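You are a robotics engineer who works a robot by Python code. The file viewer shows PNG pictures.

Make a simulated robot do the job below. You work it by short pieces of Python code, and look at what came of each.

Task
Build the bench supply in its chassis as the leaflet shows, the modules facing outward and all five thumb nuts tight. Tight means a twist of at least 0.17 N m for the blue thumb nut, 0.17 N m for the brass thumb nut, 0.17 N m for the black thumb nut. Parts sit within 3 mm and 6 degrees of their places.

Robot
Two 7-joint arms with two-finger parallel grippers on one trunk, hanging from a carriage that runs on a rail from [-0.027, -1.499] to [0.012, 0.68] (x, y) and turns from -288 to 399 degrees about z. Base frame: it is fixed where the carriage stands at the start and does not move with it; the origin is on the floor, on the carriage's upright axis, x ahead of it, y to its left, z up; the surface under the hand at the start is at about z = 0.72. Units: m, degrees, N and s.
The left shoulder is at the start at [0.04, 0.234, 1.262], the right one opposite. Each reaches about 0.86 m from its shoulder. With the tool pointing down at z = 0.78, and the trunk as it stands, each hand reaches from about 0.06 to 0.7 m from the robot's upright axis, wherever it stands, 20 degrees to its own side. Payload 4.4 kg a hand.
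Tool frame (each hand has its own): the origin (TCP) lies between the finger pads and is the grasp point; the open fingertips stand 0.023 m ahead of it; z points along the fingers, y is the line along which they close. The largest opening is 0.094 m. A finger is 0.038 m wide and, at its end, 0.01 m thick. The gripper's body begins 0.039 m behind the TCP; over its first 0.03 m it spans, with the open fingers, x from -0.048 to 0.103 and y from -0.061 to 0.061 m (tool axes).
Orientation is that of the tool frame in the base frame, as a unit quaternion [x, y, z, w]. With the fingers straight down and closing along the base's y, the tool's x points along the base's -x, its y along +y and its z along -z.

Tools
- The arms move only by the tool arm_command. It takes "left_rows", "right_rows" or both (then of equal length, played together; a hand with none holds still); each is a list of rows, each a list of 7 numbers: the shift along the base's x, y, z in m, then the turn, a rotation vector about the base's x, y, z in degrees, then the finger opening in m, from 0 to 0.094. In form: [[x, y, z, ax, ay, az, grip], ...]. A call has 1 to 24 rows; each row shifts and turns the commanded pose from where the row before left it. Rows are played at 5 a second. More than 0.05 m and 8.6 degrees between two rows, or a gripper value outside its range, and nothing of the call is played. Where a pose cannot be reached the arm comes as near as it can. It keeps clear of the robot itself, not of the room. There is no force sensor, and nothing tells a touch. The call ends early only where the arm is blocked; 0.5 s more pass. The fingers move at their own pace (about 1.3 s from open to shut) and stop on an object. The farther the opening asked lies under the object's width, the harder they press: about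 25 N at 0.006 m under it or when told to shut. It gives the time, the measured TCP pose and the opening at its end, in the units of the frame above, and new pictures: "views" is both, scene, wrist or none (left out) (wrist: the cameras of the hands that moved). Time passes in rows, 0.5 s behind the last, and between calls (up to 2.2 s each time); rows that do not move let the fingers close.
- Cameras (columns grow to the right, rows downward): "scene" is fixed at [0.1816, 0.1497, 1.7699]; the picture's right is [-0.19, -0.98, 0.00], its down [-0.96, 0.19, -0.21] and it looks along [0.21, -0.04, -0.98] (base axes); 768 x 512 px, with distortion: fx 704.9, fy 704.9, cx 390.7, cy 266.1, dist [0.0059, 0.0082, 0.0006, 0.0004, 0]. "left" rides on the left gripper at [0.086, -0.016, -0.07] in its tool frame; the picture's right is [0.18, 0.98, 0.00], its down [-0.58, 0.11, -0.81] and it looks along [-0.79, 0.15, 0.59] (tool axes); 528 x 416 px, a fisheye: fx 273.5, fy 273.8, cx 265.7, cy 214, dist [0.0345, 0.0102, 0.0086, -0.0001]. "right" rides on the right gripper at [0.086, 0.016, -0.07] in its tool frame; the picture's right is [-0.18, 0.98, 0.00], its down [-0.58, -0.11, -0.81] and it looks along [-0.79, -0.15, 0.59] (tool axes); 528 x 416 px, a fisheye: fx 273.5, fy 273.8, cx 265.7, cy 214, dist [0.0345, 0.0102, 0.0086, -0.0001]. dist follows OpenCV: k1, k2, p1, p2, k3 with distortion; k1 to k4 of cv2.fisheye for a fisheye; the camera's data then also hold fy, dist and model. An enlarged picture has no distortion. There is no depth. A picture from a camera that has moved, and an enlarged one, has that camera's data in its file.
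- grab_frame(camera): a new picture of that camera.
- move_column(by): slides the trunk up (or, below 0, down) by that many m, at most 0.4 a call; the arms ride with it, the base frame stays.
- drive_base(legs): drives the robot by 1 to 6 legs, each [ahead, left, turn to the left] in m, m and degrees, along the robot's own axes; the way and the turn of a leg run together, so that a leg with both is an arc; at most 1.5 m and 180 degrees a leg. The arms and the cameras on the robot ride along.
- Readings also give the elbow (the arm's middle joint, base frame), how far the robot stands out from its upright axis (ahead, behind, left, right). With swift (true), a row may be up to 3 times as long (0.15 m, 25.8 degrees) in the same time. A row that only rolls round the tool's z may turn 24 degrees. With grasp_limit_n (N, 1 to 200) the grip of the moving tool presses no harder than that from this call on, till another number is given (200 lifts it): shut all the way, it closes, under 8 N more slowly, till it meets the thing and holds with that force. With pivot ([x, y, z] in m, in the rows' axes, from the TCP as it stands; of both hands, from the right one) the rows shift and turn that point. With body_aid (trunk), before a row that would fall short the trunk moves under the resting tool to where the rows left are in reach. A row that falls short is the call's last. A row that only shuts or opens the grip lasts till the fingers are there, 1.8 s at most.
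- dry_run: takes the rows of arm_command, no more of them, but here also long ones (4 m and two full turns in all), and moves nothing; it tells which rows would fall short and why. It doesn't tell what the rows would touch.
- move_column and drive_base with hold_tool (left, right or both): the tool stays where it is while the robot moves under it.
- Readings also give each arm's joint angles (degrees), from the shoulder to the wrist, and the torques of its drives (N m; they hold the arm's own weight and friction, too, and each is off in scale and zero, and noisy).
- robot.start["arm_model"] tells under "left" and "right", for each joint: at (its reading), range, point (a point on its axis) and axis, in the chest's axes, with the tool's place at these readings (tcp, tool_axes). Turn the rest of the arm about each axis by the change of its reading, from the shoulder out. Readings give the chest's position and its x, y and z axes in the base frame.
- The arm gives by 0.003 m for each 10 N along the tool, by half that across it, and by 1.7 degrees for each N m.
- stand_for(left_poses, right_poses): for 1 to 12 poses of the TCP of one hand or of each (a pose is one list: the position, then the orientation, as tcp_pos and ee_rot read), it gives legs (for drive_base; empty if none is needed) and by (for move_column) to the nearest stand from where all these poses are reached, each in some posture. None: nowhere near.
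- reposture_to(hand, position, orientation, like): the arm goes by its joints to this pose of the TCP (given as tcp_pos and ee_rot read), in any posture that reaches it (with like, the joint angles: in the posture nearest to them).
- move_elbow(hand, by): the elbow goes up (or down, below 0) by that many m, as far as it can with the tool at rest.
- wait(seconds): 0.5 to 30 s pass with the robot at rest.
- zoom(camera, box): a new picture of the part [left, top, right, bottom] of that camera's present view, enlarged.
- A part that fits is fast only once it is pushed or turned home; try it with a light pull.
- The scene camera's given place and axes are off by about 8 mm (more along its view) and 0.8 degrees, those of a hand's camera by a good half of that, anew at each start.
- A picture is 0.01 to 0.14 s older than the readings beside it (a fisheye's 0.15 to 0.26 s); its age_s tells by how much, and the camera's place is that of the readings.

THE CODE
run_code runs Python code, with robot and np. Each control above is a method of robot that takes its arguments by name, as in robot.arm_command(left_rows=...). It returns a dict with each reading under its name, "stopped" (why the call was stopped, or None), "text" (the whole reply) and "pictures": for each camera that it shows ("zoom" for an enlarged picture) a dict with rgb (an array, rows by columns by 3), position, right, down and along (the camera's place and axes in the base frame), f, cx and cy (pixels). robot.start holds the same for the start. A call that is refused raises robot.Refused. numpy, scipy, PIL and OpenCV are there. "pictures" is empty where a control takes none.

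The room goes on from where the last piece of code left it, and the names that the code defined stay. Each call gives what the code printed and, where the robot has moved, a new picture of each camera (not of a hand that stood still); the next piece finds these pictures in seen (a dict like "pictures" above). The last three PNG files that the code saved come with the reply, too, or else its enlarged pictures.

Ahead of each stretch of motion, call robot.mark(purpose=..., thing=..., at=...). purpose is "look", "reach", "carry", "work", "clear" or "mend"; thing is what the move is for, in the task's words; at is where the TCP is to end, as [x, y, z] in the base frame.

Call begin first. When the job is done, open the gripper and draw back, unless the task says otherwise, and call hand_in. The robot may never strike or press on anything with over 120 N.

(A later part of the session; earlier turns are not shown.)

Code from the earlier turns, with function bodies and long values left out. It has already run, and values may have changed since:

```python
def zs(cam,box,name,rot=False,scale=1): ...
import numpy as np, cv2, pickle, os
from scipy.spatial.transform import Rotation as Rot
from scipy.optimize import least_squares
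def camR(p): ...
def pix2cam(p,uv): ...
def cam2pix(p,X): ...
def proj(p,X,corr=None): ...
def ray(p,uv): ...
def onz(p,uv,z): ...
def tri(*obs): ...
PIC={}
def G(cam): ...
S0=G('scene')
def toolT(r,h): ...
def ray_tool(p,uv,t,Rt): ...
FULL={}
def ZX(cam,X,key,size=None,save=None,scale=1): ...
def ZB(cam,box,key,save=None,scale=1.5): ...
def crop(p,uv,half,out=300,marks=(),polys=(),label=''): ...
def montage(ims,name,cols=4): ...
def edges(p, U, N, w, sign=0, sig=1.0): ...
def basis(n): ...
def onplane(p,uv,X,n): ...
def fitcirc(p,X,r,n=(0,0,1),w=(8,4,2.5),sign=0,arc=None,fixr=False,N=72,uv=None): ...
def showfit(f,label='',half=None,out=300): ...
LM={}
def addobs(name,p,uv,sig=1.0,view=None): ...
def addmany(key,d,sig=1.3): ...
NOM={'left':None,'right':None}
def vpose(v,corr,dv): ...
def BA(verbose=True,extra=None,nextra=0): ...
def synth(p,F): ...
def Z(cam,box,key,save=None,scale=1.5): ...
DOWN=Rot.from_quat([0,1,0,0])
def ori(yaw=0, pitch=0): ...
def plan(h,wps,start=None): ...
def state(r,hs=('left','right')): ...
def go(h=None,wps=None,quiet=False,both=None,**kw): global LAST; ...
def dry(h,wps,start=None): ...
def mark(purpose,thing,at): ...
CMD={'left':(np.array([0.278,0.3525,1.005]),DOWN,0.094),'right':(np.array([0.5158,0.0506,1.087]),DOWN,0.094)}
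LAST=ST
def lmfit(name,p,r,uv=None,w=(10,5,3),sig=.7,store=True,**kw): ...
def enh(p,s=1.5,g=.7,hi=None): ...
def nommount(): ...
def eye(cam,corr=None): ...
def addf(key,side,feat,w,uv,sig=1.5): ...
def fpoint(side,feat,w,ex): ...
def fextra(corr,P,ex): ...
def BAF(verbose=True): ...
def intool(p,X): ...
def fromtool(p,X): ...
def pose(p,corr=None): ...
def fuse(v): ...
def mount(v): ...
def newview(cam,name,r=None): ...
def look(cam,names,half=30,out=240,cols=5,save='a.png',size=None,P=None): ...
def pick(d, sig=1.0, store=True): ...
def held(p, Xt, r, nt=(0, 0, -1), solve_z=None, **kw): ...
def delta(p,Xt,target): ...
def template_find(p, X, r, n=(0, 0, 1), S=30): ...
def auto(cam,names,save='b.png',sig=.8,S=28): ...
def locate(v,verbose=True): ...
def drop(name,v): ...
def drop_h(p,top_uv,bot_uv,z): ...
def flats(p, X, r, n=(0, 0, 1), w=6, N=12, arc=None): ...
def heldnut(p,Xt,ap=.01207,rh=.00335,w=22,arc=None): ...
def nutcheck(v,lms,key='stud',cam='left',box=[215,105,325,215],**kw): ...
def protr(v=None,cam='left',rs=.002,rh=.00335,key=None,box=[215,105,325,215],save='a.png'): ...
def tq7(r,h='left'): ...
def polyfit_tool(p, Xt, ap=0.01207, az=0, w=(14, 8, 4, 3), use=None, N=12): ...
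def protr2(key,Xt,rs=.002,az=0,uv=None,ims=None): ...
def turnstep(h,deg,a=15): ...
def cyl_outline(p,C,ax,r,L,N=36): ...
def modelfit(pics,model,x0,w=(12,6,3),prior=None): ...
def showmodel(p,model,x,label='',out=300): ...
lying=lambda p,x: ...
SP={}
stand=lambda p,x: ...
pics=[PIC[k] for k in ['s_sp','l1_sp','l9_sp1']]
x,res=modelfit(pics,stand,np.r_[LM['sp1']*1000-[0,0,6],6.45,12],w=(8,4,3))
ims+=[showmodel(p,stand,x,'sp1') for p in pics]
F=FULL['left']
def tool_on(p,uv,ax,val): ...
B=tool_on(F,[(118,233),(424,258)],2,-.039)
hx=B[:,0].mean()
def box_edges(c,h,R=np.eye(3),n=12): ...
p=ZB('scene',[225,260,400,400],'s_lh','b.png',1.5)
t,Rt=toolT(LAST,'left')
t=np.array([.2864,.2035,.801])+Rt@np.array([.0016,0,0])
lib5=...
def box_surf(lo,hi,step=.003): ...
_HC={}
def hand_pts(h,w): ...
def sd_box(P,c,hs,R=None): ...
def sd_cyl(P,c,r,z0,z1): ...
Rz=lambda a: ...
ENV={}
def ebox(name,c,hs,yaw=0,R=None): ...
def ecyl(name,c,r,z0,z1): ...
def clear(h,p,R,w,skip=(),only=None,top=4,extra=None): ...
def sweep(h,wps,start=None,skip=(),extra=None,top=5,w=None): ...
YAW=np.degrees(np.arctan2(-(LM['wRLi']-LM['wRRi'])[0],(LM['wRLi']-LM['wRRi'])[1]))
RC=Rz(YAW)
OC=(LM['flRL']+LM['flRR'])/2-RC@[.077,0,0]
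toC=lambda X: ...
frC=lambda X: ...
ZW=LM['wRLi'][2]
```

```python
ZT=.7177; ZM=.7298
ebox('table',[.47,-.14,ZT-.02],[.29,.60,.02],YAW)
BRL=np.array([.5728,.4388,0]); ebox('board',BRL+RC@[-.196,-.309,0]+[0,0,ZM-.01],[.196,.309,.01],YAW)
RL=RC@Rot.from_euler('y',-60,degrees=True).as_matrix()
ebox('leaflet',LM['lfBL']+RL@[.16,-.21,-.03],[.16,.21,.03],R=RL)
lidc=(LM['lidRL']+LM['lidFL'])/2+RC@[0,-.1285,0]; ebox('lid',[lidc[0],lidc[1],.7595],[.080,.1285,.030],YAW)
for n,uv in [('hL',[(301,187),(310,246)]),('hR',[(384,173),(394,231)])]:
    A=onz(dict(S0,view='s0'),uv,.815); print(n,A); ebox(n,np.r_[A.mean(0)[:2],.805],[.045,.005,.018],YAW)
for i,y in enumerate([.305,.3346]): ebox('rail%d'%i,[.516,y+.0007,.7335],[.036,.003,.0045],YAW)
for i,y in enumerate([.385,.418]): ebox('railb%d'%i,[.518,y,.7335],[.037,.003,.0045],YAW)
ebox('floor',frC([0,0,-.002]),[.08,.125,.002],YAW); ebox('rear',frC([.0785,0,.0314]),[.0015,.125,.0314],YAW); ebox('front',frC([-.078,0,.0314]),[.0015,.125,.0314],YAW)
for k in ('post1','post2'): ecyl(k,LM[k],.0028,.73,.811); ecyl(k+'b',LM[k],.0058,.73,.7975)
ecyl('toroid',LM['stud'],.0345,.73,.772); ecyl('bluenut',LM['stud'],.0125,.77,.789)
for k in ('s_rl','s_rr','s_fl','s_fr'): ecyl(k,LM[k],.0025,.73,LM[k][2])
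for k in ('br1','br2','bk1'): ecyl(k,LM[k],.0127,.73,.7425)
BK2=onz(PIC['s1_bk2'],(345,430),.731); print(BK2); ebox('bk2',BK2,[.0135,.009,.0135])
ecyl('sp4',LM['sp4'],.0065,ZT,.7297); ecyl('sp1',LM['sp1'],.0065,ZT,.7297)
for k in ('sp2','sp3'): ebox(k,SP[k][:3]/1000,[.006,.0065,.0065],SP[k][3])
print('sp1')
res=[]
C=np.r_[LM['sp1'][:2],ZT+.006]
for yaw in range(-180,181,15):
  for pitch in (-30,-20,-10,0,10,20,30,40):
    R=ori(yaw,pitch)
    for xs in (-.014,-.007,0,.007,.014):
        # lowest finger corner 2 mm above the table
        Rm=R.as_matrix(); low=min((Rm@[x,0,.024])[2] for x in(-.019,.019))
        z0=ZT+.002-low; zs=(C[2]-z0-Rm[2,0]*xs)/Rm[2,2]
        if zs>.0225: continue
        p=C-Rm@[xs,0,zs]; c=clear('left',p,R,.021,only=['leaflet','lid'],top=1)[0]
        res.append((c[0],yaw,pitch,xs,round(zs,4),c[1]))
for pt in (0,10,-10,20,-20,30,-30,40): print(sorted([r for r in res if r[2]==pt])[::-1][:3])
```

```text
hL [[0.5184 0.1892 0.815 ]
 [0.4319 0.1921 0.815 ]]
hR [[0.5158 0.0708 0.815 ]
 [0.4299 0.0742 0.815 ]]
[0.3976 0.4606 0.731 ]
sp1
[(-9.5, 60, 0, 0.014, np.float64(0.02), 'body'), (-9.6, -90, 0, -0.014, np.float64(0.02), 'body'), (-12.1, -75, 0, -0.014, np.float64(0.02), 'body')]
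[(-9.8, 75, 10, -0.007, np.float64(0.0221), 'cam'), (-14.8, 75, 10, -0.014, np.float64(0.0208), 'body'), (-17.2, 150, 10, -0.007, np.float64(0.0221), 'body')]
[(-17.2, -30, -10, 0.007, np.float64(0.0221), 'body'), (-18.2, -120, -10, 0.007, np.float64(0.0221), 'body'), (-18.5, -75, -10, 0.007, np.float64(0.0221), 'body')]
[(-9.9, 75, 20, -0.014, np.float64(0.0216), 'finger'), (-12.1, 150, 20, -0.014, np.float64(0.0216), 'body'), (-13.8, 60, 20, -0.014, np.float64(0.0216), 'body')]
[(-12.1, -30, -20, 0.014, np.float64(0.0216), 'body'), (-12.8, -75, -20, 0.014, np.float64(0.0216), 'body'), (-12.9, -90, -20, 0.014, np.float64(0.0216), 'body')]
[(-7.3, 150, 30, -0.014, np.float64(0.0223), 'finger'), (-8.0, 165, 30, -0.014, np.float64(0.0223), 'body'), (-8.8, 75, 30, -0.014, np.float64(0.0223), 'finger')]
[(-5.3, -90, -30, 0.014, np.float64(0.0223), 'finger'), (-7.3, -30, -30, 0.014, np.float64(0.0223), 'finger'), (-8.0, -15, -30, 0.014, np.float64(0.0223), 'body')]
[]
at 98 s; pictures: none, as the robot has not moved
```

```python
def overlap(p,R,C,ax,L=.012,m=.0008,tip=.023):
    Q=(C+np.linspace(-.5,.5,49)[:,None]*L*np.array(ax)-p)@R.as_matrix()
    return float(((abs(Q[:,0])<.0186-m)&(Q[:,2]<tip-m/2)).mean()*L*1000)
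res=[]
C=np.r_[LM['sp1'][:2],ZT+.006]
for yaw in range(-105,-74,5):
  for pitch in (-8,-10,-12,-14,-16):
    R=ori(yaw,pitch); Rm=R.as_matrix()
    for dx in (.012,.014,.015):
        low=min((Rm@[x,0,.024])[2] for x in(-.019,.019)); z0=ZT+.001-low
        u=Rm[:,0].copy();u[2]=0;u/=np.linalg.norm(u); tipc=Rm@[0,0,.021]
        p=np.r_[(C+u*dx-tipc)[:2],z0]; c=clear('left',p,R,.020,only=['leaflet'],top=1)[0]
        res.append((c[0],yaw,pitch,dx,round(overlap(p,R,C,[0,0,1]),1),c[1]))
for pt in (-8,-10,-12,-14,-16): print(sorted([r for r in res if r[2]==pt])[::-1][:3])
print('sp3'); C=SP['sp3'][:3]/1000; res=[]
for yaw in (-1,-8,-12,-16,-20,-25):
  for roll in (0,5,10):
    best=None
    for pitch in (40,45,50,55,60):
      R=Rot.from_euler('x',-roll,degrees=True)*ori(yaw,pitch); Rm=R.as_matrix()
      for dx in (-.002,0,.002,.004):
        corner=Rm@[-.019,0,.024]; p=C+np.array([dx*np.cos(np.radians(yaw)),dx*np.sin(np.radians(yaw)),0])-corner
        p[2]+=ZT+.001-((hand_pts('left',.021)['finger']@Rm.T+p)[:,2].min())
        c=clear('left',p,R,.021,only=['leaflet','lid','board','rail0','rail1','hL'],top=2); ov=overlap(p,R,C,[1,0,0])
        if ov>=5 and (best is None or c[0][0]>best[0][0][0]): best=(c,yaw,roll,pitch,dx,round(ov,1))
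    print(best)
print(ori(0,50).apply([0,0,1]))
```

```text
[(0.1, -90, -8, 0.015, 4.9, 'body'), (-0.9, -90, -8, 0.014, 5.1, 'body'), (-0.9, -95, -8, 0.015, 4.9, 'body')]
[(2.4, -90, -10, 0.015, 3.7, 'body'), (1.4, -90, -10, 0.014, 3.9, 'body'), (1.4, -95, -10, 0.015, 3.7, 'body')]
[(4.8, -90, -12, 0.015, 2.7, 'body'), (3.8, -90, -12, 0.014, 2.9, 'body'), (3.8, -95, -12, 0.015, 2.7, 'body')]
[(7.2, -90, -14, 0.015, 1.5, 'body'), (6.2, -90, -14, 0.014, 1.7, 'body'), (6.2, -95, -14, 0.015, 1.5, 'body')]
[(9.7, -90, -16, 0.015, 0.2, 'body'), (8.7, -90, -16, 0.014, 0.7, 'body'), (8.6, -95, -16, 0.015, 0.2, 'body')]
sp3
([(-29.9, 'wrist', 'leaflet'), (-29.8, 'body', 'leaflet')], -1, 0, 40, 0.002, 6.6)
None
None
([(-30.0, 'body', 'leaflet'), (-29.9, 'wrist', 'leaflet')], -8, 0, 40, -0.002, 6.9)
None
None
([(-30.0, 'body', 'leaflet'), (-30.0, 'wrist', 'leaflet')], -12, 0, 40, -0.002, 6.9)
None
None
([(-30.0, 'body', 'leaflet'), (-30.0, 'wrist', 'leaflet')], -16, 0, 40, -0.002, 6.9)
None
None
([(-30.0, 'body', 'leaflet'), (-30.0, 'wrist', 'leaflet')], -20, 0, 40, -0.002, 6.9)
None
None
([(-30.0, 'body', 'leaflet'), (-30.0, 'wrist', 'leaflet')], -25, 0, 40, -0.002, 6.9)
None
None
[-0.766   0.     -0.6428]
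at 98 s; pictures: none, as the robot has not moved
```

```python
print('sp3'); C=SP['sp3'][:3]/1000
for yaw in (-1,-8,-12,-16,-20):
  for roll in (0,4,8):
    best=None
    for pitch in (40,45,50,55,58):
      R=Rot.from_euler('x',-roll,degrees=True)*ori(180+yaw,pitch); Rm=R.as_matrix()
      for dx in (-.002,0,.002,.004):
        corner=Rm@[-.019,0,.024]; p=C+np.array([dx*np.cos(np.radians(yaw)),dx*np.sin(np.radians(yaw)),0])-corner
        p[2]+=ZT+.001-((hand_pts('left',.020)['finger']@Rm.T+p)[:,2].min())
        c=clear('left',p,R,.020,only=['leaflet','lid','board','rail0','rail1','hL'],top=3); ov=overlap(p,R,C,[1,0,0])
        if ov>=4 and (best is None or c[0][0]>best[0][0][0]): best=(c,yaw,roll,pitch,dx,round(ov,1))
    print(best)
```

```text
sp3
([(-9.3, 'body', 'lid'), (-4.1, 'finger', 'leaflet'), (1.8, 'finger', 'board')], -1, 0, 40, -0.002, 6.6)
([(-7.1, 'body', 'lid'), (-2.1, 'body', 'rail0'), (-1.5, 'finger', 'board')], -1, 4, 55, -0.002, 4.2)
None
([(-4.5, 'body', 'lid'), (-3.0, 'finger', 'board'), (-2.7, 'body', 'rail0')], -8, 0, 58, -0.002, 5.6)
([(-2.2, 'body', 'rail0'), (-1.0, 'finger', 'board'), (-0.2, 'body', 'lid')], -8, 4, 55, -0.002, 4.2)
None
([(-2.6, 'body', 'rail0'), (-2.6, 'finger', 'board'), (-2.3, 'body', 'board')], -12, 0, 58, 0, 7.6)
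([(-2.7, 'body', 'rail0'), (-0.6, 'body', 'rail1'), (-0.6, 'finger', 'board')], -12, 4, 55, 0, 4.2)
None
([(-2.6, 'finger', 'board'), (-1.4, 'finger', 'leaflet'), (-1.0, 'body', 'rail0')], -16, 0, 50, -0.002, 6.6)
([(-2.9, 'finger', 'leaflet'), (-2.4, 'body', 'rail1'), (-0.4, 'body', 'rail0')], -16, 4, 50, 0, 4.2)
None
([(-2.7, 'body', 'rail0'), (-2.5, 'body', 'rail1'), (-2.3, 'finger', 'leaflet')], -20, 0, 55, 0.002, 7.3)
([(-2.1, 'finger', 'board'), (-2.0, 'body', 'rail1'), (-1.9, 'finger', 'leaflet')], -20, 4, 50, -0.002, 4.2)
None
at 98 s; pictures: none, as the robot has not moved
```

```python
from scipy.optimize import minimize
def gpose(C,v,base=180):
    yaw,roll,pitch,dx,dz=v
    R=Rot.from_euler('x',-roll,degrees=True)*ori(base+yaw,pitch); Rm=R.as_matrix()
    u=np.array([np.cos(np.radians(yaw)),np.sin(np.radians(yaw)),0]); up=Rot.from_euler('x',-roll,degrees=True).apply([0,0,1])
    return C+u*dx/1000-up*dz/1000-Rm@[-.019,0,.024],R
def ovl(p,R,C,ax):
    Q=(C+np.linspace(-.5,.5,241)[:,None]*.012*np.array(ax)-p)@R.as_matrix()
    return float(((abs(Q[:,0])<.0186)&(Q[:,2]<.0235)).mean()*12)
C=SP['sp3'][:3]/1000
for only,yaws in [(['leaflet','lid','board','rail0','rail1','table'],(-8,-12,-16,-20,-25)),(['leaflet','board','rail0','rail1','table'],(-1,))]:
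  for yaw in yaws:
    def cost(x):
        p,R=gpose(C,[yaw,*x]); c=clear('left',p,R,.019,only=only,top=1)[0][0]
        return -c+3*max(0,5-ovl(p,R,C,[1,0,0]))
    s=min((minimize(cost,x0,method='Nelder-Mead',options=dict(maxfev=160,initial_simplex=np.array([x0]+[np.array(x0)+np.eye(4)[i]*[3,3,1.5,1][i] for i in range(4)]))) for x0 in ([2,48,0,3.2],[8,50,0,3.5])),key=lambda s:s.fun)
    p,R=gpose(C,[yaw,*s.x]); print(yaw,s.x.round(1),round(ovl(p,R,C,[1,0,0]),1),clear('left',p,R,.019,only=only,top=5))
```

```text
-8 [ 5.9 49.  -2.4  4. ] 6.3 [(-0.0, 'finger', 'board'), (-0.0, 'finger', 'leaflet'), (0.2, 'body', 'rail0'), (0.2, 'finger', 'table'), (1.2, 'body', 'lid')]
-12 [ 4.5 50.2 -1.7  3.2] 5.3 [(-0.3, 'finger', 'board'), (-0.2, 'finger', 'leaflet'), (-0.1, 'body', 'rail0'), (0.7, 'body', 'rail1'), (1.4, 'finger', 'table')]
-16 [ 0.1 51.5 -0.2  3.2] 5.5 [(-0.9, 'body', 'rail0'), (-0.9, 'body', 'rail1'), (-0.9, 'finger', 'board'), (-0.9, 'finger', 'leaflet'), (-0.6, 'body', 'lid')]
-20 [ 1.5 51.  -1.   3.3] 5.7 [(-1.5, 'finger', 'board'), (-1.4, 'finger', 'leaflet'), (-1.3, 'body', 'rail1'), (-0.6, 'body', 'rail0'), (2.4, 'finger', 'table')]
-25 [ 0.2 52.2 -0.4  3.3] 6.1 [(-2.0, 'body', 'rail1'), (-2.0, 'finger', 'board'), (-1.9, 'body', 'rail0'), (-1.8, 'finger', 'leaflet'), (2.8, 'finger', 'table')]
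-1 [ 0.2 49.3 -0.5  3.7] 6.1 [(1.3, 'body', 'rail0'), (1.3, 'finger', 'board'), (1.3, 'finger', 'leaflet'), (2.4, 'finger', 'table'), (7.0, 'finger', 'rail0')]
at 98 s; pictures: none, as the robot has not moved
```

```python
del ENV['board']
c1=BRL+RC@[-.196,-.309,0]
ebox('wood',c1+[0,0,.728-.01],[.196,.309,.01],YAW); ebox('mat',c1+[0,0,.7296-.01],[.1945,.3075,.01],YAW)
Hc,e=tri((PIC['l6_bk2'],(288,422)),(PIC['s1_bk2'],(405,437))); print(Hc,e)
def nut_edge_model(p,x):
    # x: boss-face centre mm, axis azimuth (boss direction), turn, boss length, body length, boss radius
    n=np.array([np.cos(np.radians(x[3])),np.sin(np.radians(x[3])),0]); a=np.cross([0,0,1],n); b=np.array([0,0,1.]); c=x[:3]/1000; o=pose(p)[0]
    P=[];T=[]
    for r in (.00285,x[7]/1000):
        for t in np.radians(np.arange(0,360,15)): P.append(c+r*(np.cos(t)*a+np.sin(t)*b)); T.append(-np.sin(t)*a+np.cos(t)*b)
    for k in range(12):
        t=np.radians(x[4]+30*k); m=np.cos(t)*a+np.sin(t)*b; tt=-np.sin(t)*a+np.cos(t)*b
        if (o-c)@m>.25*np.linalg.norm(o-c)*.5+0 and True:
            for L in (x[5],x[5]+x[6]):
                for s in (-.002,0,.002): P.append(c-n*L/1000+.01207*m+s*tt); T.append(tt)
    return np.array(P),np.array(T)
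pics=[PIC[k] for k in ('l6_bk2','s1_bk2','l0_bk2')]
best=None
for tw in (0,10,20):
    x0=np.r_[Hc*1000,-100,tw,4,8.5,7]
    sel={}
    try:
        x,res=modelfit(pics,nut_edge_model,x0,w=(14,8,4,3))
        if best is None or res<best[1]: best=(x,res)
    except Exception as ex: print('skip',tw,ex)
print(best); montage([showmodel(p,nut_edge_model,best[0],out=400) for p in pics],'a.png')
```

```text
[0.3947 0.4517 0.73  ] [0.08, 0.08]
skip 0 operands could not be broadcast together with shapes (84,2) (78,2) 
skip 10 operands could not be broadcast together with shapes (84,2) (78,2) 
skip 20 operands could not be broadcast together with shapes (78,2) (84,2) 
None
Traceback (most recent call last):
  File "code71", line 26, in <module>
    print(best); montage([showmodel(p,nut_edge_model,best[0],out=400) for p in pics],'a.png')
                                                     ~~~~^^^
TypeError: 'NoneType' object is not subscriptable
at 98 s; pictures: none, as the robot has not moved
```

```python
pA,pB=PIC['l6_bk2'],PIC['s1_bk2']
inner=[(447,287),(497,331),(496,405),(449,496),(363,571),(275,602),(206,593),(172,546)]
outer={1:(569,387),2:(570,462),3:(523,550),4:(437,620),5:(349,648)}
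def nutpts(x,k,L):
    n=np.array([np.cos(np.radians(x[3])),np.sin(np.radians(x[3])),0]); a=np.cross([0,0,1],n); t=np.radians(x[4]+30*k)
    return x[:3]/1000-n*L/1000+.0125*(np.cos(t)*a+np.sin(t)*np.array([0,0,1.]))
def f(x):
    r=[proj(pA,x[:3]/1000)[0]-(288,422),proj(pB,x[:3]/1000)[0]-(405,437)]
    r+=[proj(pA,nutpts(x,-k,x[5]))[0]-u for k,u in enumerate(inner)]+[proj(pA,nutpts(x,-k,x[5]+x[6]))[0]-u for k,u in outer.items()]
    return np.concatenate(r)
s=min((least_squares(f,np.r_[Hc*1000,-100,t0,4,8.5]) for t0 in range(90,300,30)),key=lambda s:s.cost); BK=s.x; print(BK,np.abs(s.fun).max())
M=lambda p,x:(np.array([nutpts(x,k,L) for k in range(12) for L in (x[5],x[5]+x[6])]),None)
montage([showmodel(p,M,BK,out=400) for p in pics],'a.png')
nB=np.array([np.cos(np.radians(BK[3])),np.sin(np.radians(BK[3])),0]); BK2=BK[:3]/1000-nB*(BK[5]+BK[6]/2)/1000; print(BK2)
ebox('bk2',BK2,[.0045,.0122,.0122],BK[3])
C=np.r_[LM['sp4'][:2],ZT+.006]; R=ori(-90+YAW); p4=np.r_[(C+RC@[0,.0135,0])[:2],ZT+.003+.024]
print(p4,clear('left',p4,R,.020,skip=['sp4'],top=5))
for st in ('s_fr','s_rl','s_fl','s_rr'):
  for nm,pitch,off,h in [('sp4',0,[-.0135,0,.027],.002),('sp1',-11,[-.015,0,.031],.002),('centred',0,[0,0,.026],.002)]:
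    out=[]
    for yaw in range(-180,136,15):
        R=ori(yaw,pitch); p=np.r_[LM[st][:2],OC[2]+h]-R.apply(off); out.append((yaw,clear('left',p,R,.021,skip=[st,'floor','mat','wood'],top=1)[0][0]))
    print(st,nm,[o for o in out if o[1]>1.5])
```

```text
[ 394.7805  451.9161  729.6459 -109.8753  202.9232    4.126     9.0024] 2.6010963756068577
[0.3977 0.46   0.7296]
[0.4392 0.4627 0.7447] [(2.2, 'finger', 'wood'), (3.0, 'finger', 'table'), (3.7, 'finger', 'mat'), (4.5, 'finger', 'bk2'), (28.6, 'finger', 'railb1')]
s_fr sp4 [(-180, 12.7), (-165, 9.4), (-150, 8.4), (-135, 6.1), (-120, 5.2), (-105, 5.2), (-90, 5.2), (-75, 5.2), (-60, 5.2), (-45, 2.9), (-30, 2.5), (-15, 5.1), (0, 7.3), (15, 4.5), (30, 2.3), (45, 3.2), (60, 5.2), (75, 5.2), (90, 5.2), (105, 5.2), (120, 5.2), (135, 9.3)]
s_fr sp1 [(-180, 15.1), (-165, 8.0), (-150, 7.0), (-120, 5.2), (-105, 8.7), (60, 2.8), (75, 4.9), (90, 7.2), (105, 10.0), (120, 14.7), (135, 14.7)]
s_fr centred [(-180, 4.2), (-165, 4.2), (-150, 4.2), (-135, 4.2), (-120, 4.2), (-105, 4.2), (-90, 4.2), (-75, 4.2), (-60, 4.2), (-45, 4.2), (-30, 6.6), (-15, 14.5), (0, 18.7), (15, 8.6), (30, 4.2), (45, 4.2), (60, 4.2), (75, 4.2), (90, 4.2), (105, 4.2), (120, 4.2), (135, 4.2)]
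s_rl sp4 [(30, 6.1), (75, 2.6), (90, 2.5), (120, 1.9), (135, 3.3)]
s_rl sp1 [(0, 3.3), (15, 3.6), (30, 7.0), (45, 10.9), (60, 12.1), (75, 9.0)]
s_rl centred [(-135, 1.9), (-120, 4.2), (-105, 4.2), (-90, 4.2), (-75, 4.2), (-60, 1.9), (120, 1.9)]
s_fl sp4 [(45, 3.4), (90, 2.8), (105, 2.4), (135, 2.3)]
s_fl sp1 [(-180, 3.3), (105, 9.5), (120, 12.6), (135, 7.8)]
s_fl centred [(-120, 1.9), (-105, 4.2), (-90, 4.2), (-75, 4.2), (-60, 4.2), (-45, 1.7), (135, 1.7)]
s_rr sp4 [(-180, 8.1), (-165, 5.1), (-150, 2.9), (-135, 3.7), (-120, 5.2), (-105, 5.2), (-90, 5.2), (-75, 5.2), (-60, 5.2), (-45, 7.0), (-30, 8.9), (-15, 10.2), (0, 13.3), (15, 9.8), (30, 8.9), (45, 8.6), (60, 5.2), (75, 5.2), (90, 5.2), (105, 5.2), (120, 5.2), (135, 3.4)]
s_rr sp1 [(-45, 7.8), (-30, 8.5), (-15, 17.0), (0, 17.0), (15, 16.8), (30, 12.7), (45, 17.0), (60, 14.0), (75, 9.7), (90, 6.9), (105, 4.6), (120, 2.8)]
s_rr centred [(-180, 14.1), (-165, 13.5), (-150, 6.1), (-135, 4.2), (-120, 4.2), (-105, 4.2), (-90, 4.2), (-75, 4.2), (-60, 4.2), (-45, 4.2), (-30, 4.2), (-15, 4.2), (0, 4.2), (15, 4.2), (30, 4.2), (45, 4.2), (60, 4.2), (75, 4.2), (90, 4.2), (105, 4.2), (120, 4.2), (135, 4.2)]
at 98 s; pictures: a.png
```

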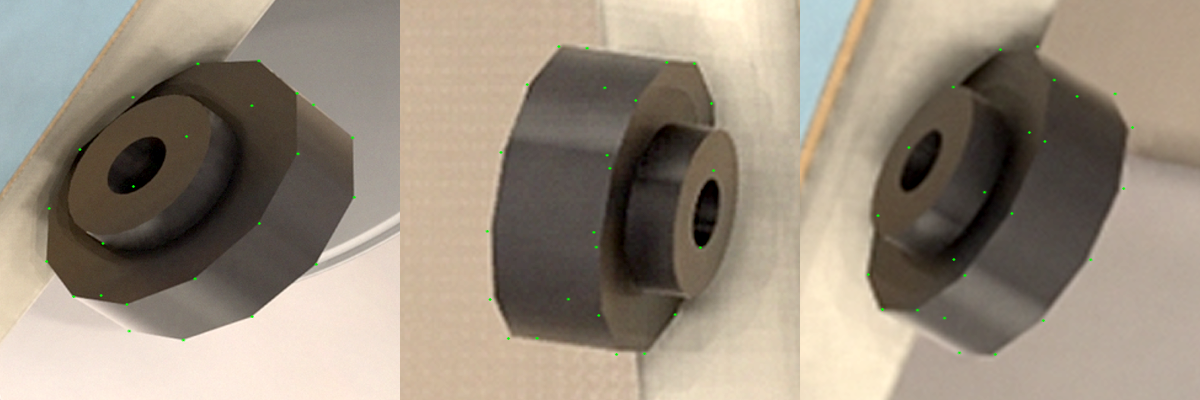

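```python
R4=ori(-90+YAW); P4=p4+[.0005,0,0]
wps=[dict(g=.036,n=1),dict(d=[0,0,.022],n=1),dict(p=[.30,.225,.85],R=ori(-176),n=1),dict(p=[.42,.43,.845],R=ori(-107),g=.020,n=9),dict(p=P4+[0,0,.06],R=R4,n=2),dict(p=P4+[0,0,.028],n=3),dict(n=1)]
print(np.degrees(CMD['left'][1].as_rotvec()),(CMD['left'][1]*DOWN.inv()).as_rotvec(degrees=True))
sweep('left',wps,skip=['bluenut','toroid']); 
rows,_=plan('left',wps); print(np.abs(np.array(rows))[:,:6].max(0)); print(robot.dry_run(left_rows=rows)['text'])
mark('reach','spacer',P4)
r=go('left',wps); newview('left','l32'); ZB('left',[200,80,340,220],'l32_sp','a.png',2)
```

```text
[179.9668  -3.4555   0.    ] [ -0.   -0.  177.8]
[(11.3, 'finger', 'bk2', 16), (19.2, 'finger', 'sp4', 16), (19.5, 'finger', 'mat', 16), (20.8, 'finger', 'wood', 16), (31.0, 'finger', 'table', 16)] rows 18
[0.0143 0.0228 0.0262 0.     0.     7.9334]
every row is in reach
left t=102.9 tcp [0.4393 0.4615 0.7735] err mm [-0.4 -1.2  0.8] deg [ 0.08 -0.08 -0.16] w 0.0196 
   q [49.9, 62.4, -88.8, 83.9, 72.8, -54.3, -64.3] tq [15.54, 10.28, 7.37, 0.45, 0.03, 0.04, 0.03]
at 103 s; pictures: scene, left, a.png
```

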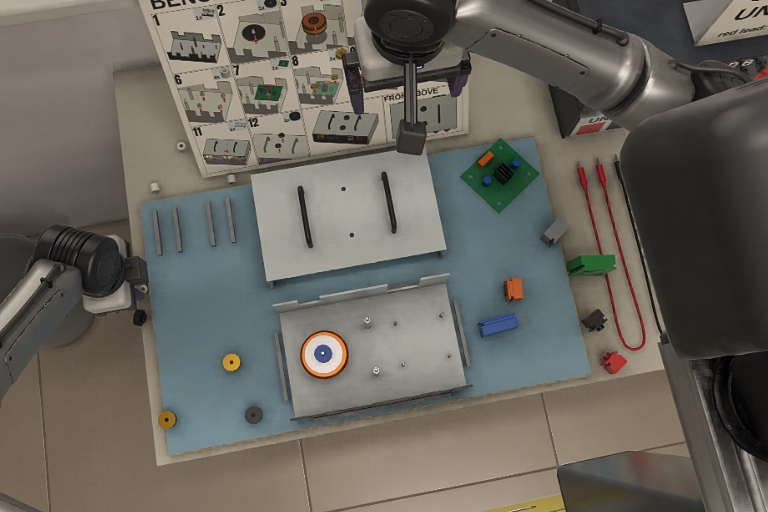

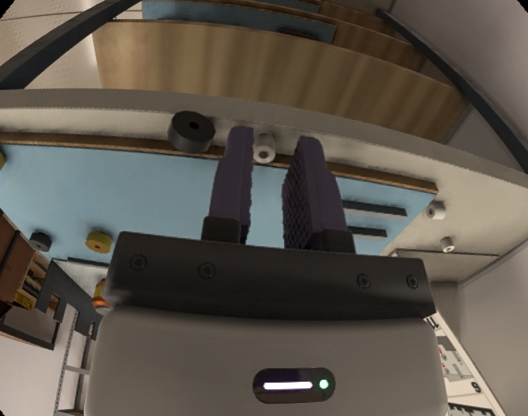

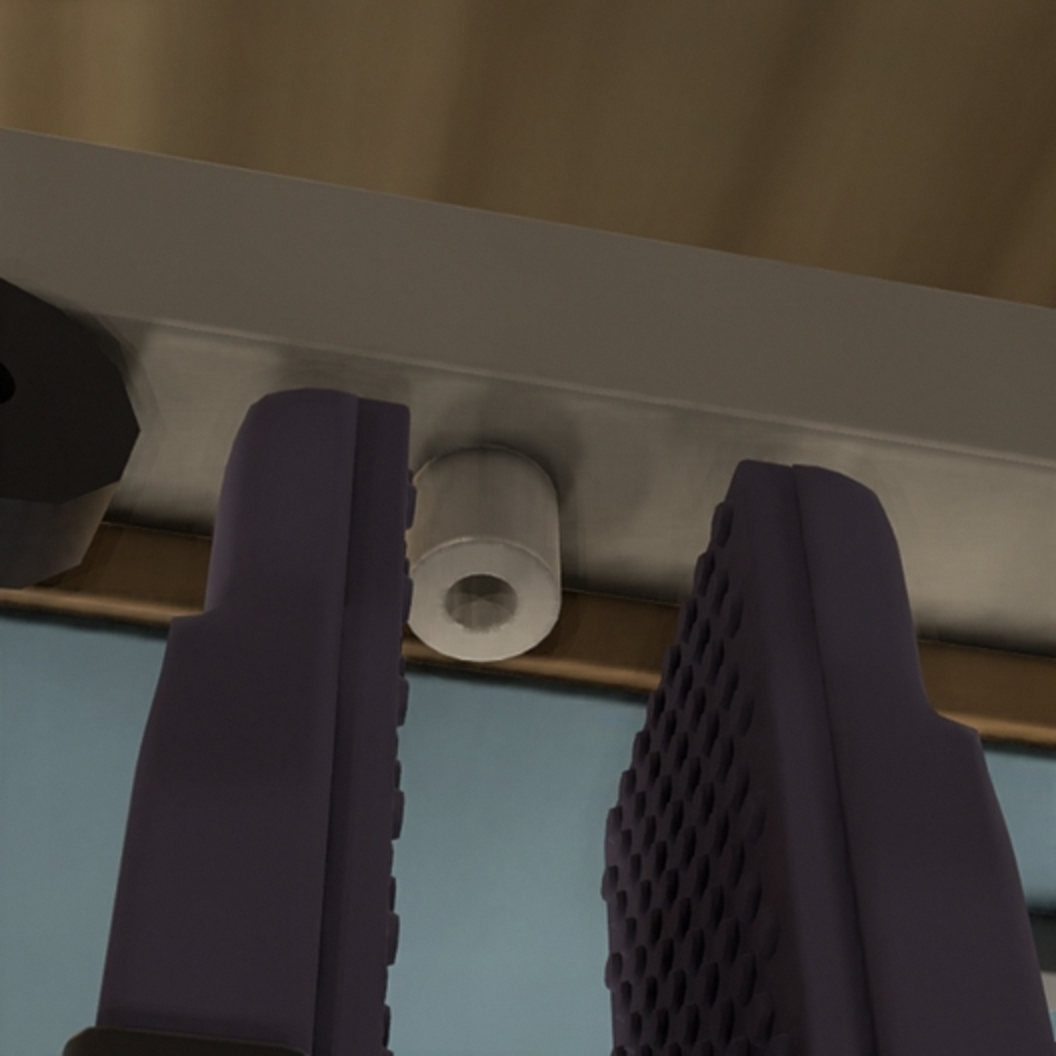

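```python
ims=auto('left',['sp4','sp1','br1','bk1'],None,S=20); locate('l32'); p=PIC['l32_sp']
T=fromtool(p,[0,0,0]); print('tcp',T,'track',T-CMD['left'][0],'sp4 in tool',intool(p,LM['sp4']))
print('table edge',onz(p,[(150,320),(1000,455)],ZT),'wood bottom',onz(p,[(150,527),(650,600),(1000,648)],ZT))
montage(ims,'a.png',6)
ZB('scene',[60,230,188,345],'s_lh2','b.png',1.5); ZB('left',[400,170,528,416],'l32_back','c.png',1.8)
```

```text
sp4 d 13.18 res 0.018 off px [-3.4 16.2]
sp1 d 13.29 res 0.077 off px [0.6 8. ]
br1 d 5.73 res 0.012 off px [-6.3 11.2]
bk1 d 5.54 res 0.02 off px [-6.5  8.4]
locate l32 [ 0.1449  0.2189 -1.7368] [0.1003 0.0607 0.0275] res [0.2 0.1 0.7 0.3]
tcp [0.4396 0.4621 0.7719] track [-0.0001 -0.0005 -0.0008] sp4 in tool [-0.0131 -0.0005  0.0423]
table edge [[0.4108 0.4628 0.7177]
 [0.4806 0.4615 0.7177]] wood bottom [[0.4111 0.4425 0.7177]
 [0.4555 0.4415 0.7177]
 [0.4888 0.4411 0.7177]]
at 103 s; pictures: a.png, b.png, c.png
```

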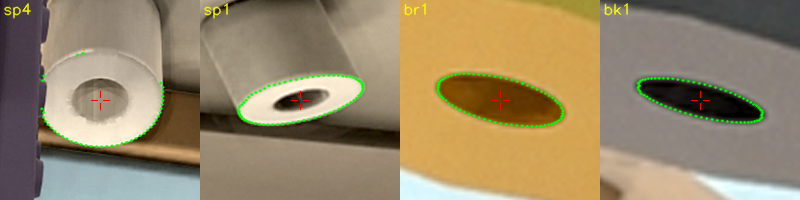

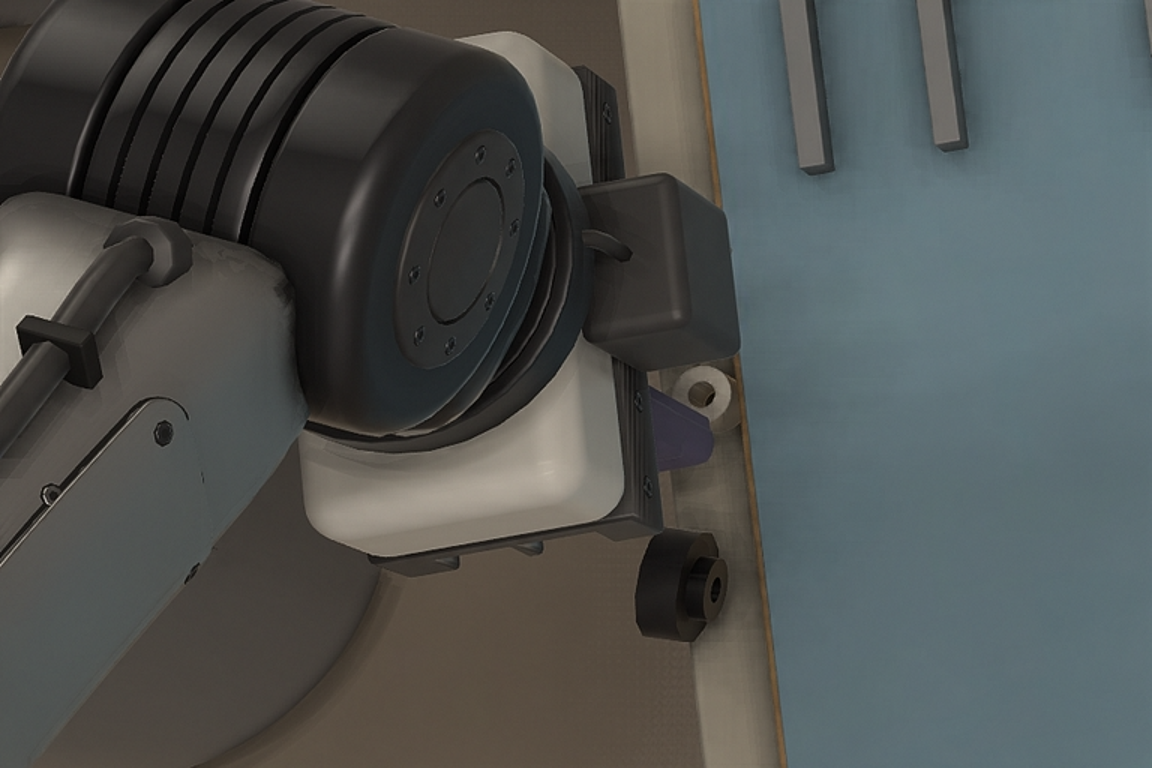

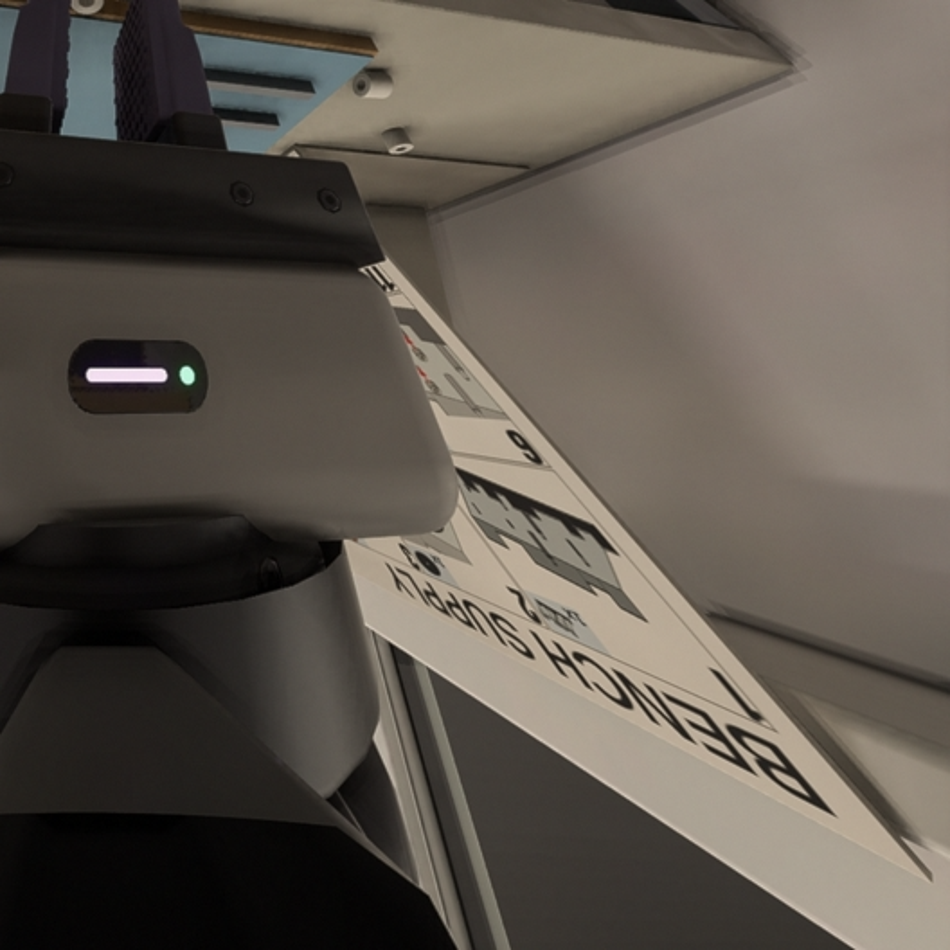

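```python
def onplane_tool(ps,pv,uv,ax,val):
    o,d=ray(ps,uv); T=fromtool(pv,[0,0,0]); Rm=np.array([fromtool(pv,e)-T for e in np.eye(3)]).T
    o=(o-T)@Rm; d=d@Rm; return o+d*((val-o[ax])/d[:,ax])[:,None]
print('bump',onplane_tool(PIC['s_lh2'],PIC['l32_sp'],[(725,210),(739,355),(668,176),(690,322)],0,-.048))
print('bar',onplane_tool(PIC['s_lh2'],PIC['l32_sp'],[(613,85),(664,527),(584,66),(640,513)],0,-.026))
r=go('left',[dict(d=[0,0,-.012],n=2),dict(d=[0,0,-.015],n=3),dict(n=1),dict(g=.005,n=1)])
newview('left','l33'); ZB('left',[220,120,320,220],'l33_sp','a.png',1.6)
```

```text
bump [[-0.048   0.0155 -0.0458]
 [-0.048  -0.0154 -0.0477]
 [-0.048   0.0144 -0.0815]
 [-0.048  -0.0146 -0.0779]]
bar [[-0.026   0.0482 -0.0378]
 [-0.026  -0.0454 -0.0365]
 [-0.026   0.0478 -0.0552]
 [-0.026  -0.0448 -0.0508]]
left t=105.0 tcp [0.4406 0.4626 0.7455] err mm [ 0.9 -0.1 -0.2] deg [ 0.08 -0.08 -0.  ] w 0.012 
   q [47.7, 59.6, -88.8, 79.1, 73.1, -51.7, -66.0] tq [15.65, 11.01, 6.82, 0.35, -0.01, 0.06, 0.0]
at 105 s; pictures: scene, left, a.png
```

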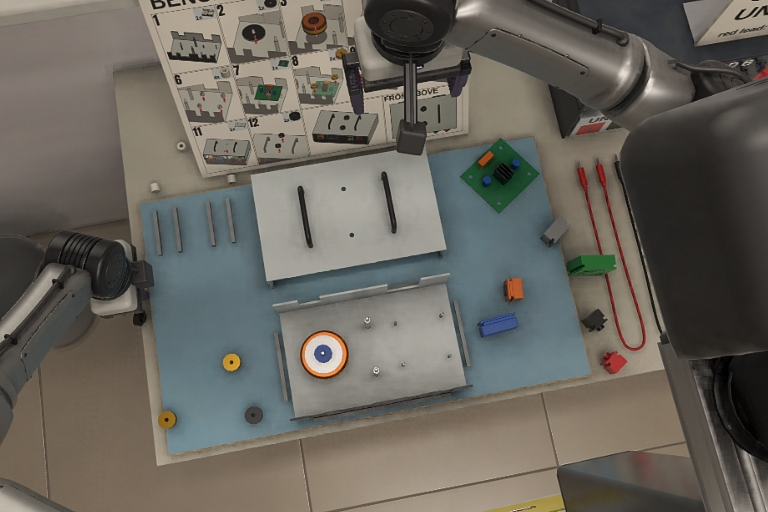

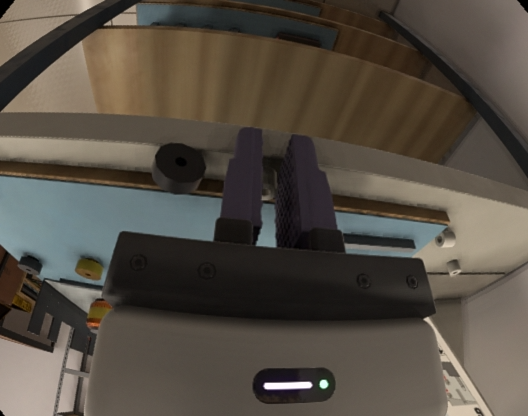

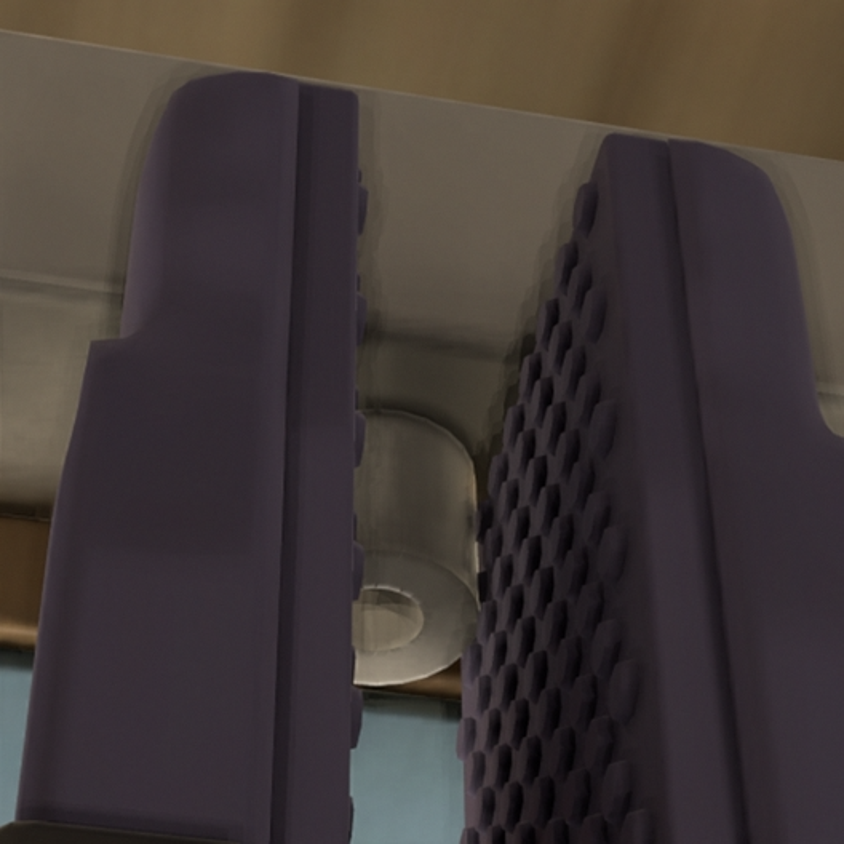

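```python
lib5=lib5.replace("box_surf([-.048,-.02,-.039],[-.027,.02,-.08])","box_surf([-.048,-.0165,-.046],[-.027,.0165,-.082])").replace("ENV={}\n","")
open('lib5.py','w').write(lib5); exec(lib5)
del ENV['sp4']
ebox('leaflet',LM['lfBL']+RL@[.16,-.21,-.002],[.16,.21,.002],R=RL); ebox('leaffoot',np.r_[(LM['lfBL']+RC@[.07,-.21,0])[:2],ZT+.0015],[.07,.21,.0015],YAW)
def heldcyl(p,x0,mask=None,w=(14,7,4,3),tilt=True,L=.012,r=.00647,rh=.00297,ims=None,prior_s=(3,1.0,1.5,2,1)):
    # spacer in the tool frame: top centre (mm), tilt about tool y and x (deg)
    e,Re=eye(p['cam']); x0=np.array(x0,float); hw=LAST[p['cam']+'_width']/2
    def pts(x):
        n=(Rot.from_euler('yx',x[3:5],degrees=True)).apply([0,0,-1.]); a,b,n=basis(n); c=x[:3]/1000; P=[];T=[]
        for rr in (r,rh):
            for t in np.radians(np.arange(0,360,8)): P.append(c+rr*(np.cos(t)*a+np.sin(t)*b)); T.append(-np.sin(t)*a+np.cos(t)*b)
        v=e-c; vp=v-n*(v@n); e1=vp/np.linalg.norm(vp); e2=np.cross(n,e1)
        for t in np.radians(np.arange(-80,81,8)): P.append(c-n*L+r*(np.cos(t)*e1+np.sin(t)*e2)); T.append(-np.sin(t)*e1+np.cos(t)*e2)
        for s in(-1,1):
            for u in np.linspace(.15,.85,8): P.append(c-n*L*u+r*(s*e2+e1*r/np.linalg.norm(vp))); T.append(n)
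        return np.array(P),np.array(T)
    pj=lambda P:cam2pix(p,(P-e)@Re); x=x0.copy(); sg=np.sign(e[1])
    for ww in w:
        P,T=pts(x); U=pj(P); Tp=pj(P+1e-5*T)-U; Nn=np.c_[Tp[:,1],-Tp[:,0]]; Nn/=np.linalg.norm(Nn,axis=1)[:,None]
        s=(e[0]-.0187)/(e[0]-P[:,0]); Y=e[1]+s*(P[:,1]-e[1]); Zc=e[2]+s*(P[:,2]-e[2])
        vis=((Y*sg<hw-.0009)|(Zc>.0245))&(abs(P[:,1])<hw-.0002+(P[:,2]>.0235))
        E,g=edges(p,U,Nn,ww); wt=np.clip(g/(np.percentile(g[vis],40)+1e-6),0,1)*vis
        s=least_squares(lambda x:np.r_[wt*((pj(pts(x)[0])-E)*Nn).sum(1),(x-x0)/np.array(prior_s)],x,loss='cauchy',f_scale=max(.7,ww/5)); x=s.x
    n=(Rot.from_euler('yx',x[3:5],degrees=True)).apply([0,0,-1.]); P=pts(x)[0]
    im=crop(p,pj(x[None,:3]/1000-n*L/2)[0],p['f']*.1,400,[],[pj(P[vis])])
    if ims is not None: ims.append(im)
    print('spacer top',x[:3].round(2),'tilt',x[3:].round(1),'bottom',(x[:3]-n*L*1000).round(2),'res',np.median(abs(s.fun[:len(vis)][vis])).round(2))
    return x[:3]/1000,x[:3]/1000-n*L,n
ims=[]; top,bot,n=heldcyl(PIC['l33_sp'],[-13.5,0,15.3,0,0],ims=ims); montage(ims,'b.png')
Pp=LM['s_fr']-R4.apply(bot)
wps=[dict(d=[0,.001,.012],n=2),dict(d=[0,0,.03],n=2),dict(p=[.425,.43,.84],n=2),dict(p=[.39,.37,.862],n=2),dict(p=Pp+[.02,.05,.088],n=7),dict(p=Pp+[0,0,.072],n=2),dict(p=Pp+[0,0,.045],n=2),dict(n=1)]
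sweep('left',wps,w=.013); rows,_=plan('left',wps); print(robot.dry_run(left_rows=rows)['text'])
mark('carry','spacer',Pp-[0,0,.017])
r=go('left',wps); newview('left','l34'); ZB('left',[205,75,335,215],'l34_sp','a.png',2)
```

```text
spacer top [-13.92   0.18  15.04] tilt [0.1 0. ] bottom [-13.9    0.17  27.04] res 0.19
[(2.5, 'finger', 'wood', 0), (4.0, 'finger', 'mat', 0), (7.0, 'finger', 'table', 0), (9.7, 'finger', 'bk2', 0), (30.1, 'finger', 'front', 18)] rows 20
every row is in reach
left t=109.2 tcp [0.2505 0.0434 0.8221] err mm [-0.6  0.6 -0.9] deg [ 0.08 -0.08 -0.16] w 0.012 
   q [43.1, 25.7, -96.4, 121.6, 40.0, -90.7, 6.9] tq [13.81, 1.42, 5.57, 4.94, -0.02, 0.07, 0.06]
at 109 s; pictures: scene, left, b.png, a.png
```

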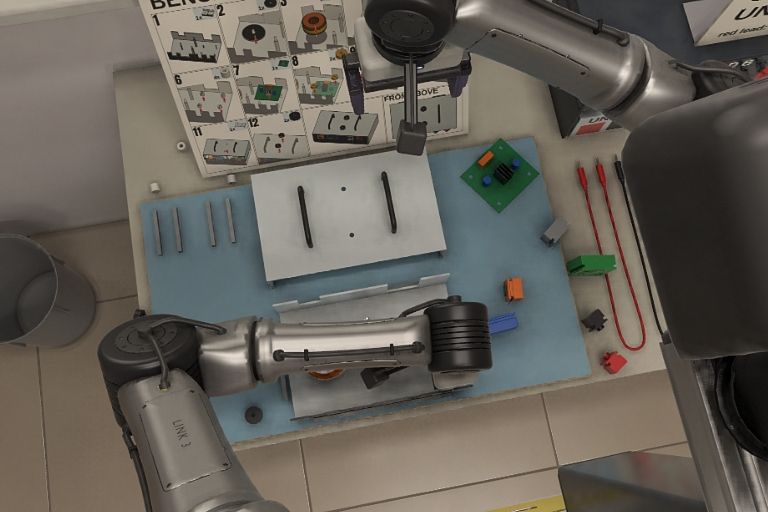

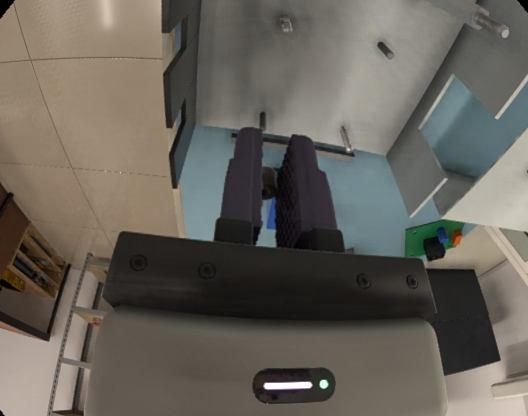

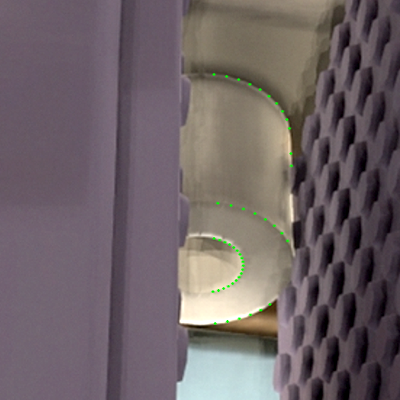

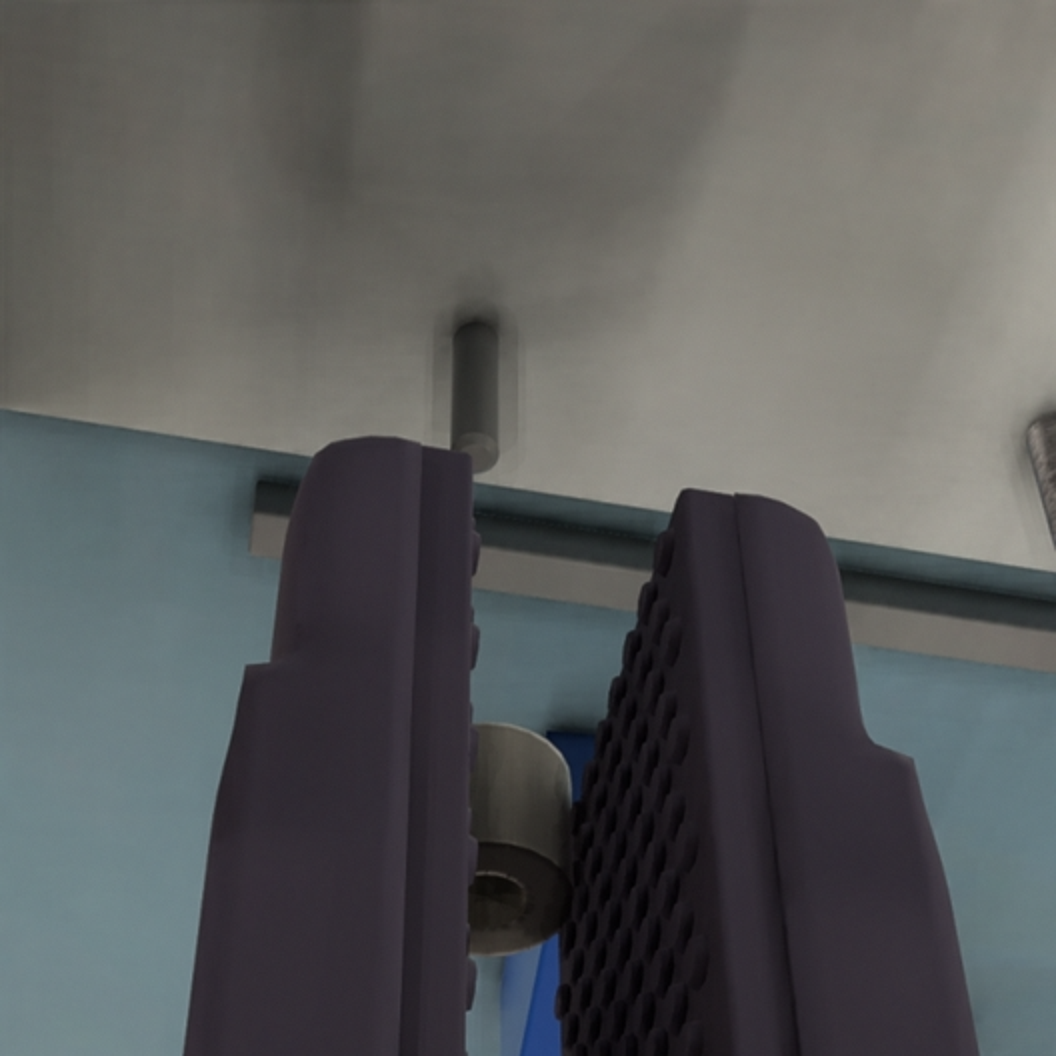

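```python
for k,c in {'flFR':[-.0766,-.1246,0],'wFRi':[-.0766,-.1246,.0628],'wFRo':[-.0795,-.1246,.0628],'gnRi':[.077,-.0845,.0628],'gnRo':[.0799,-.0845,.0628],'rdRi':[-.0766,-.0987,.0628],'rdRo':[-.0795,-.0987,.0628],'gnLo':[.0799,-.0364,.0628]}.items(): LM[k]=frC(c)
look('left',['s_fr','s_rr','s_rl','s_fl','post1','flRR','wRRi','gnLi','gnRi','flFR','wFRi','rdRi','rdLi','bkRi','pFL'],half=40)
```

```text
at 109 s; pictures: a.png
```

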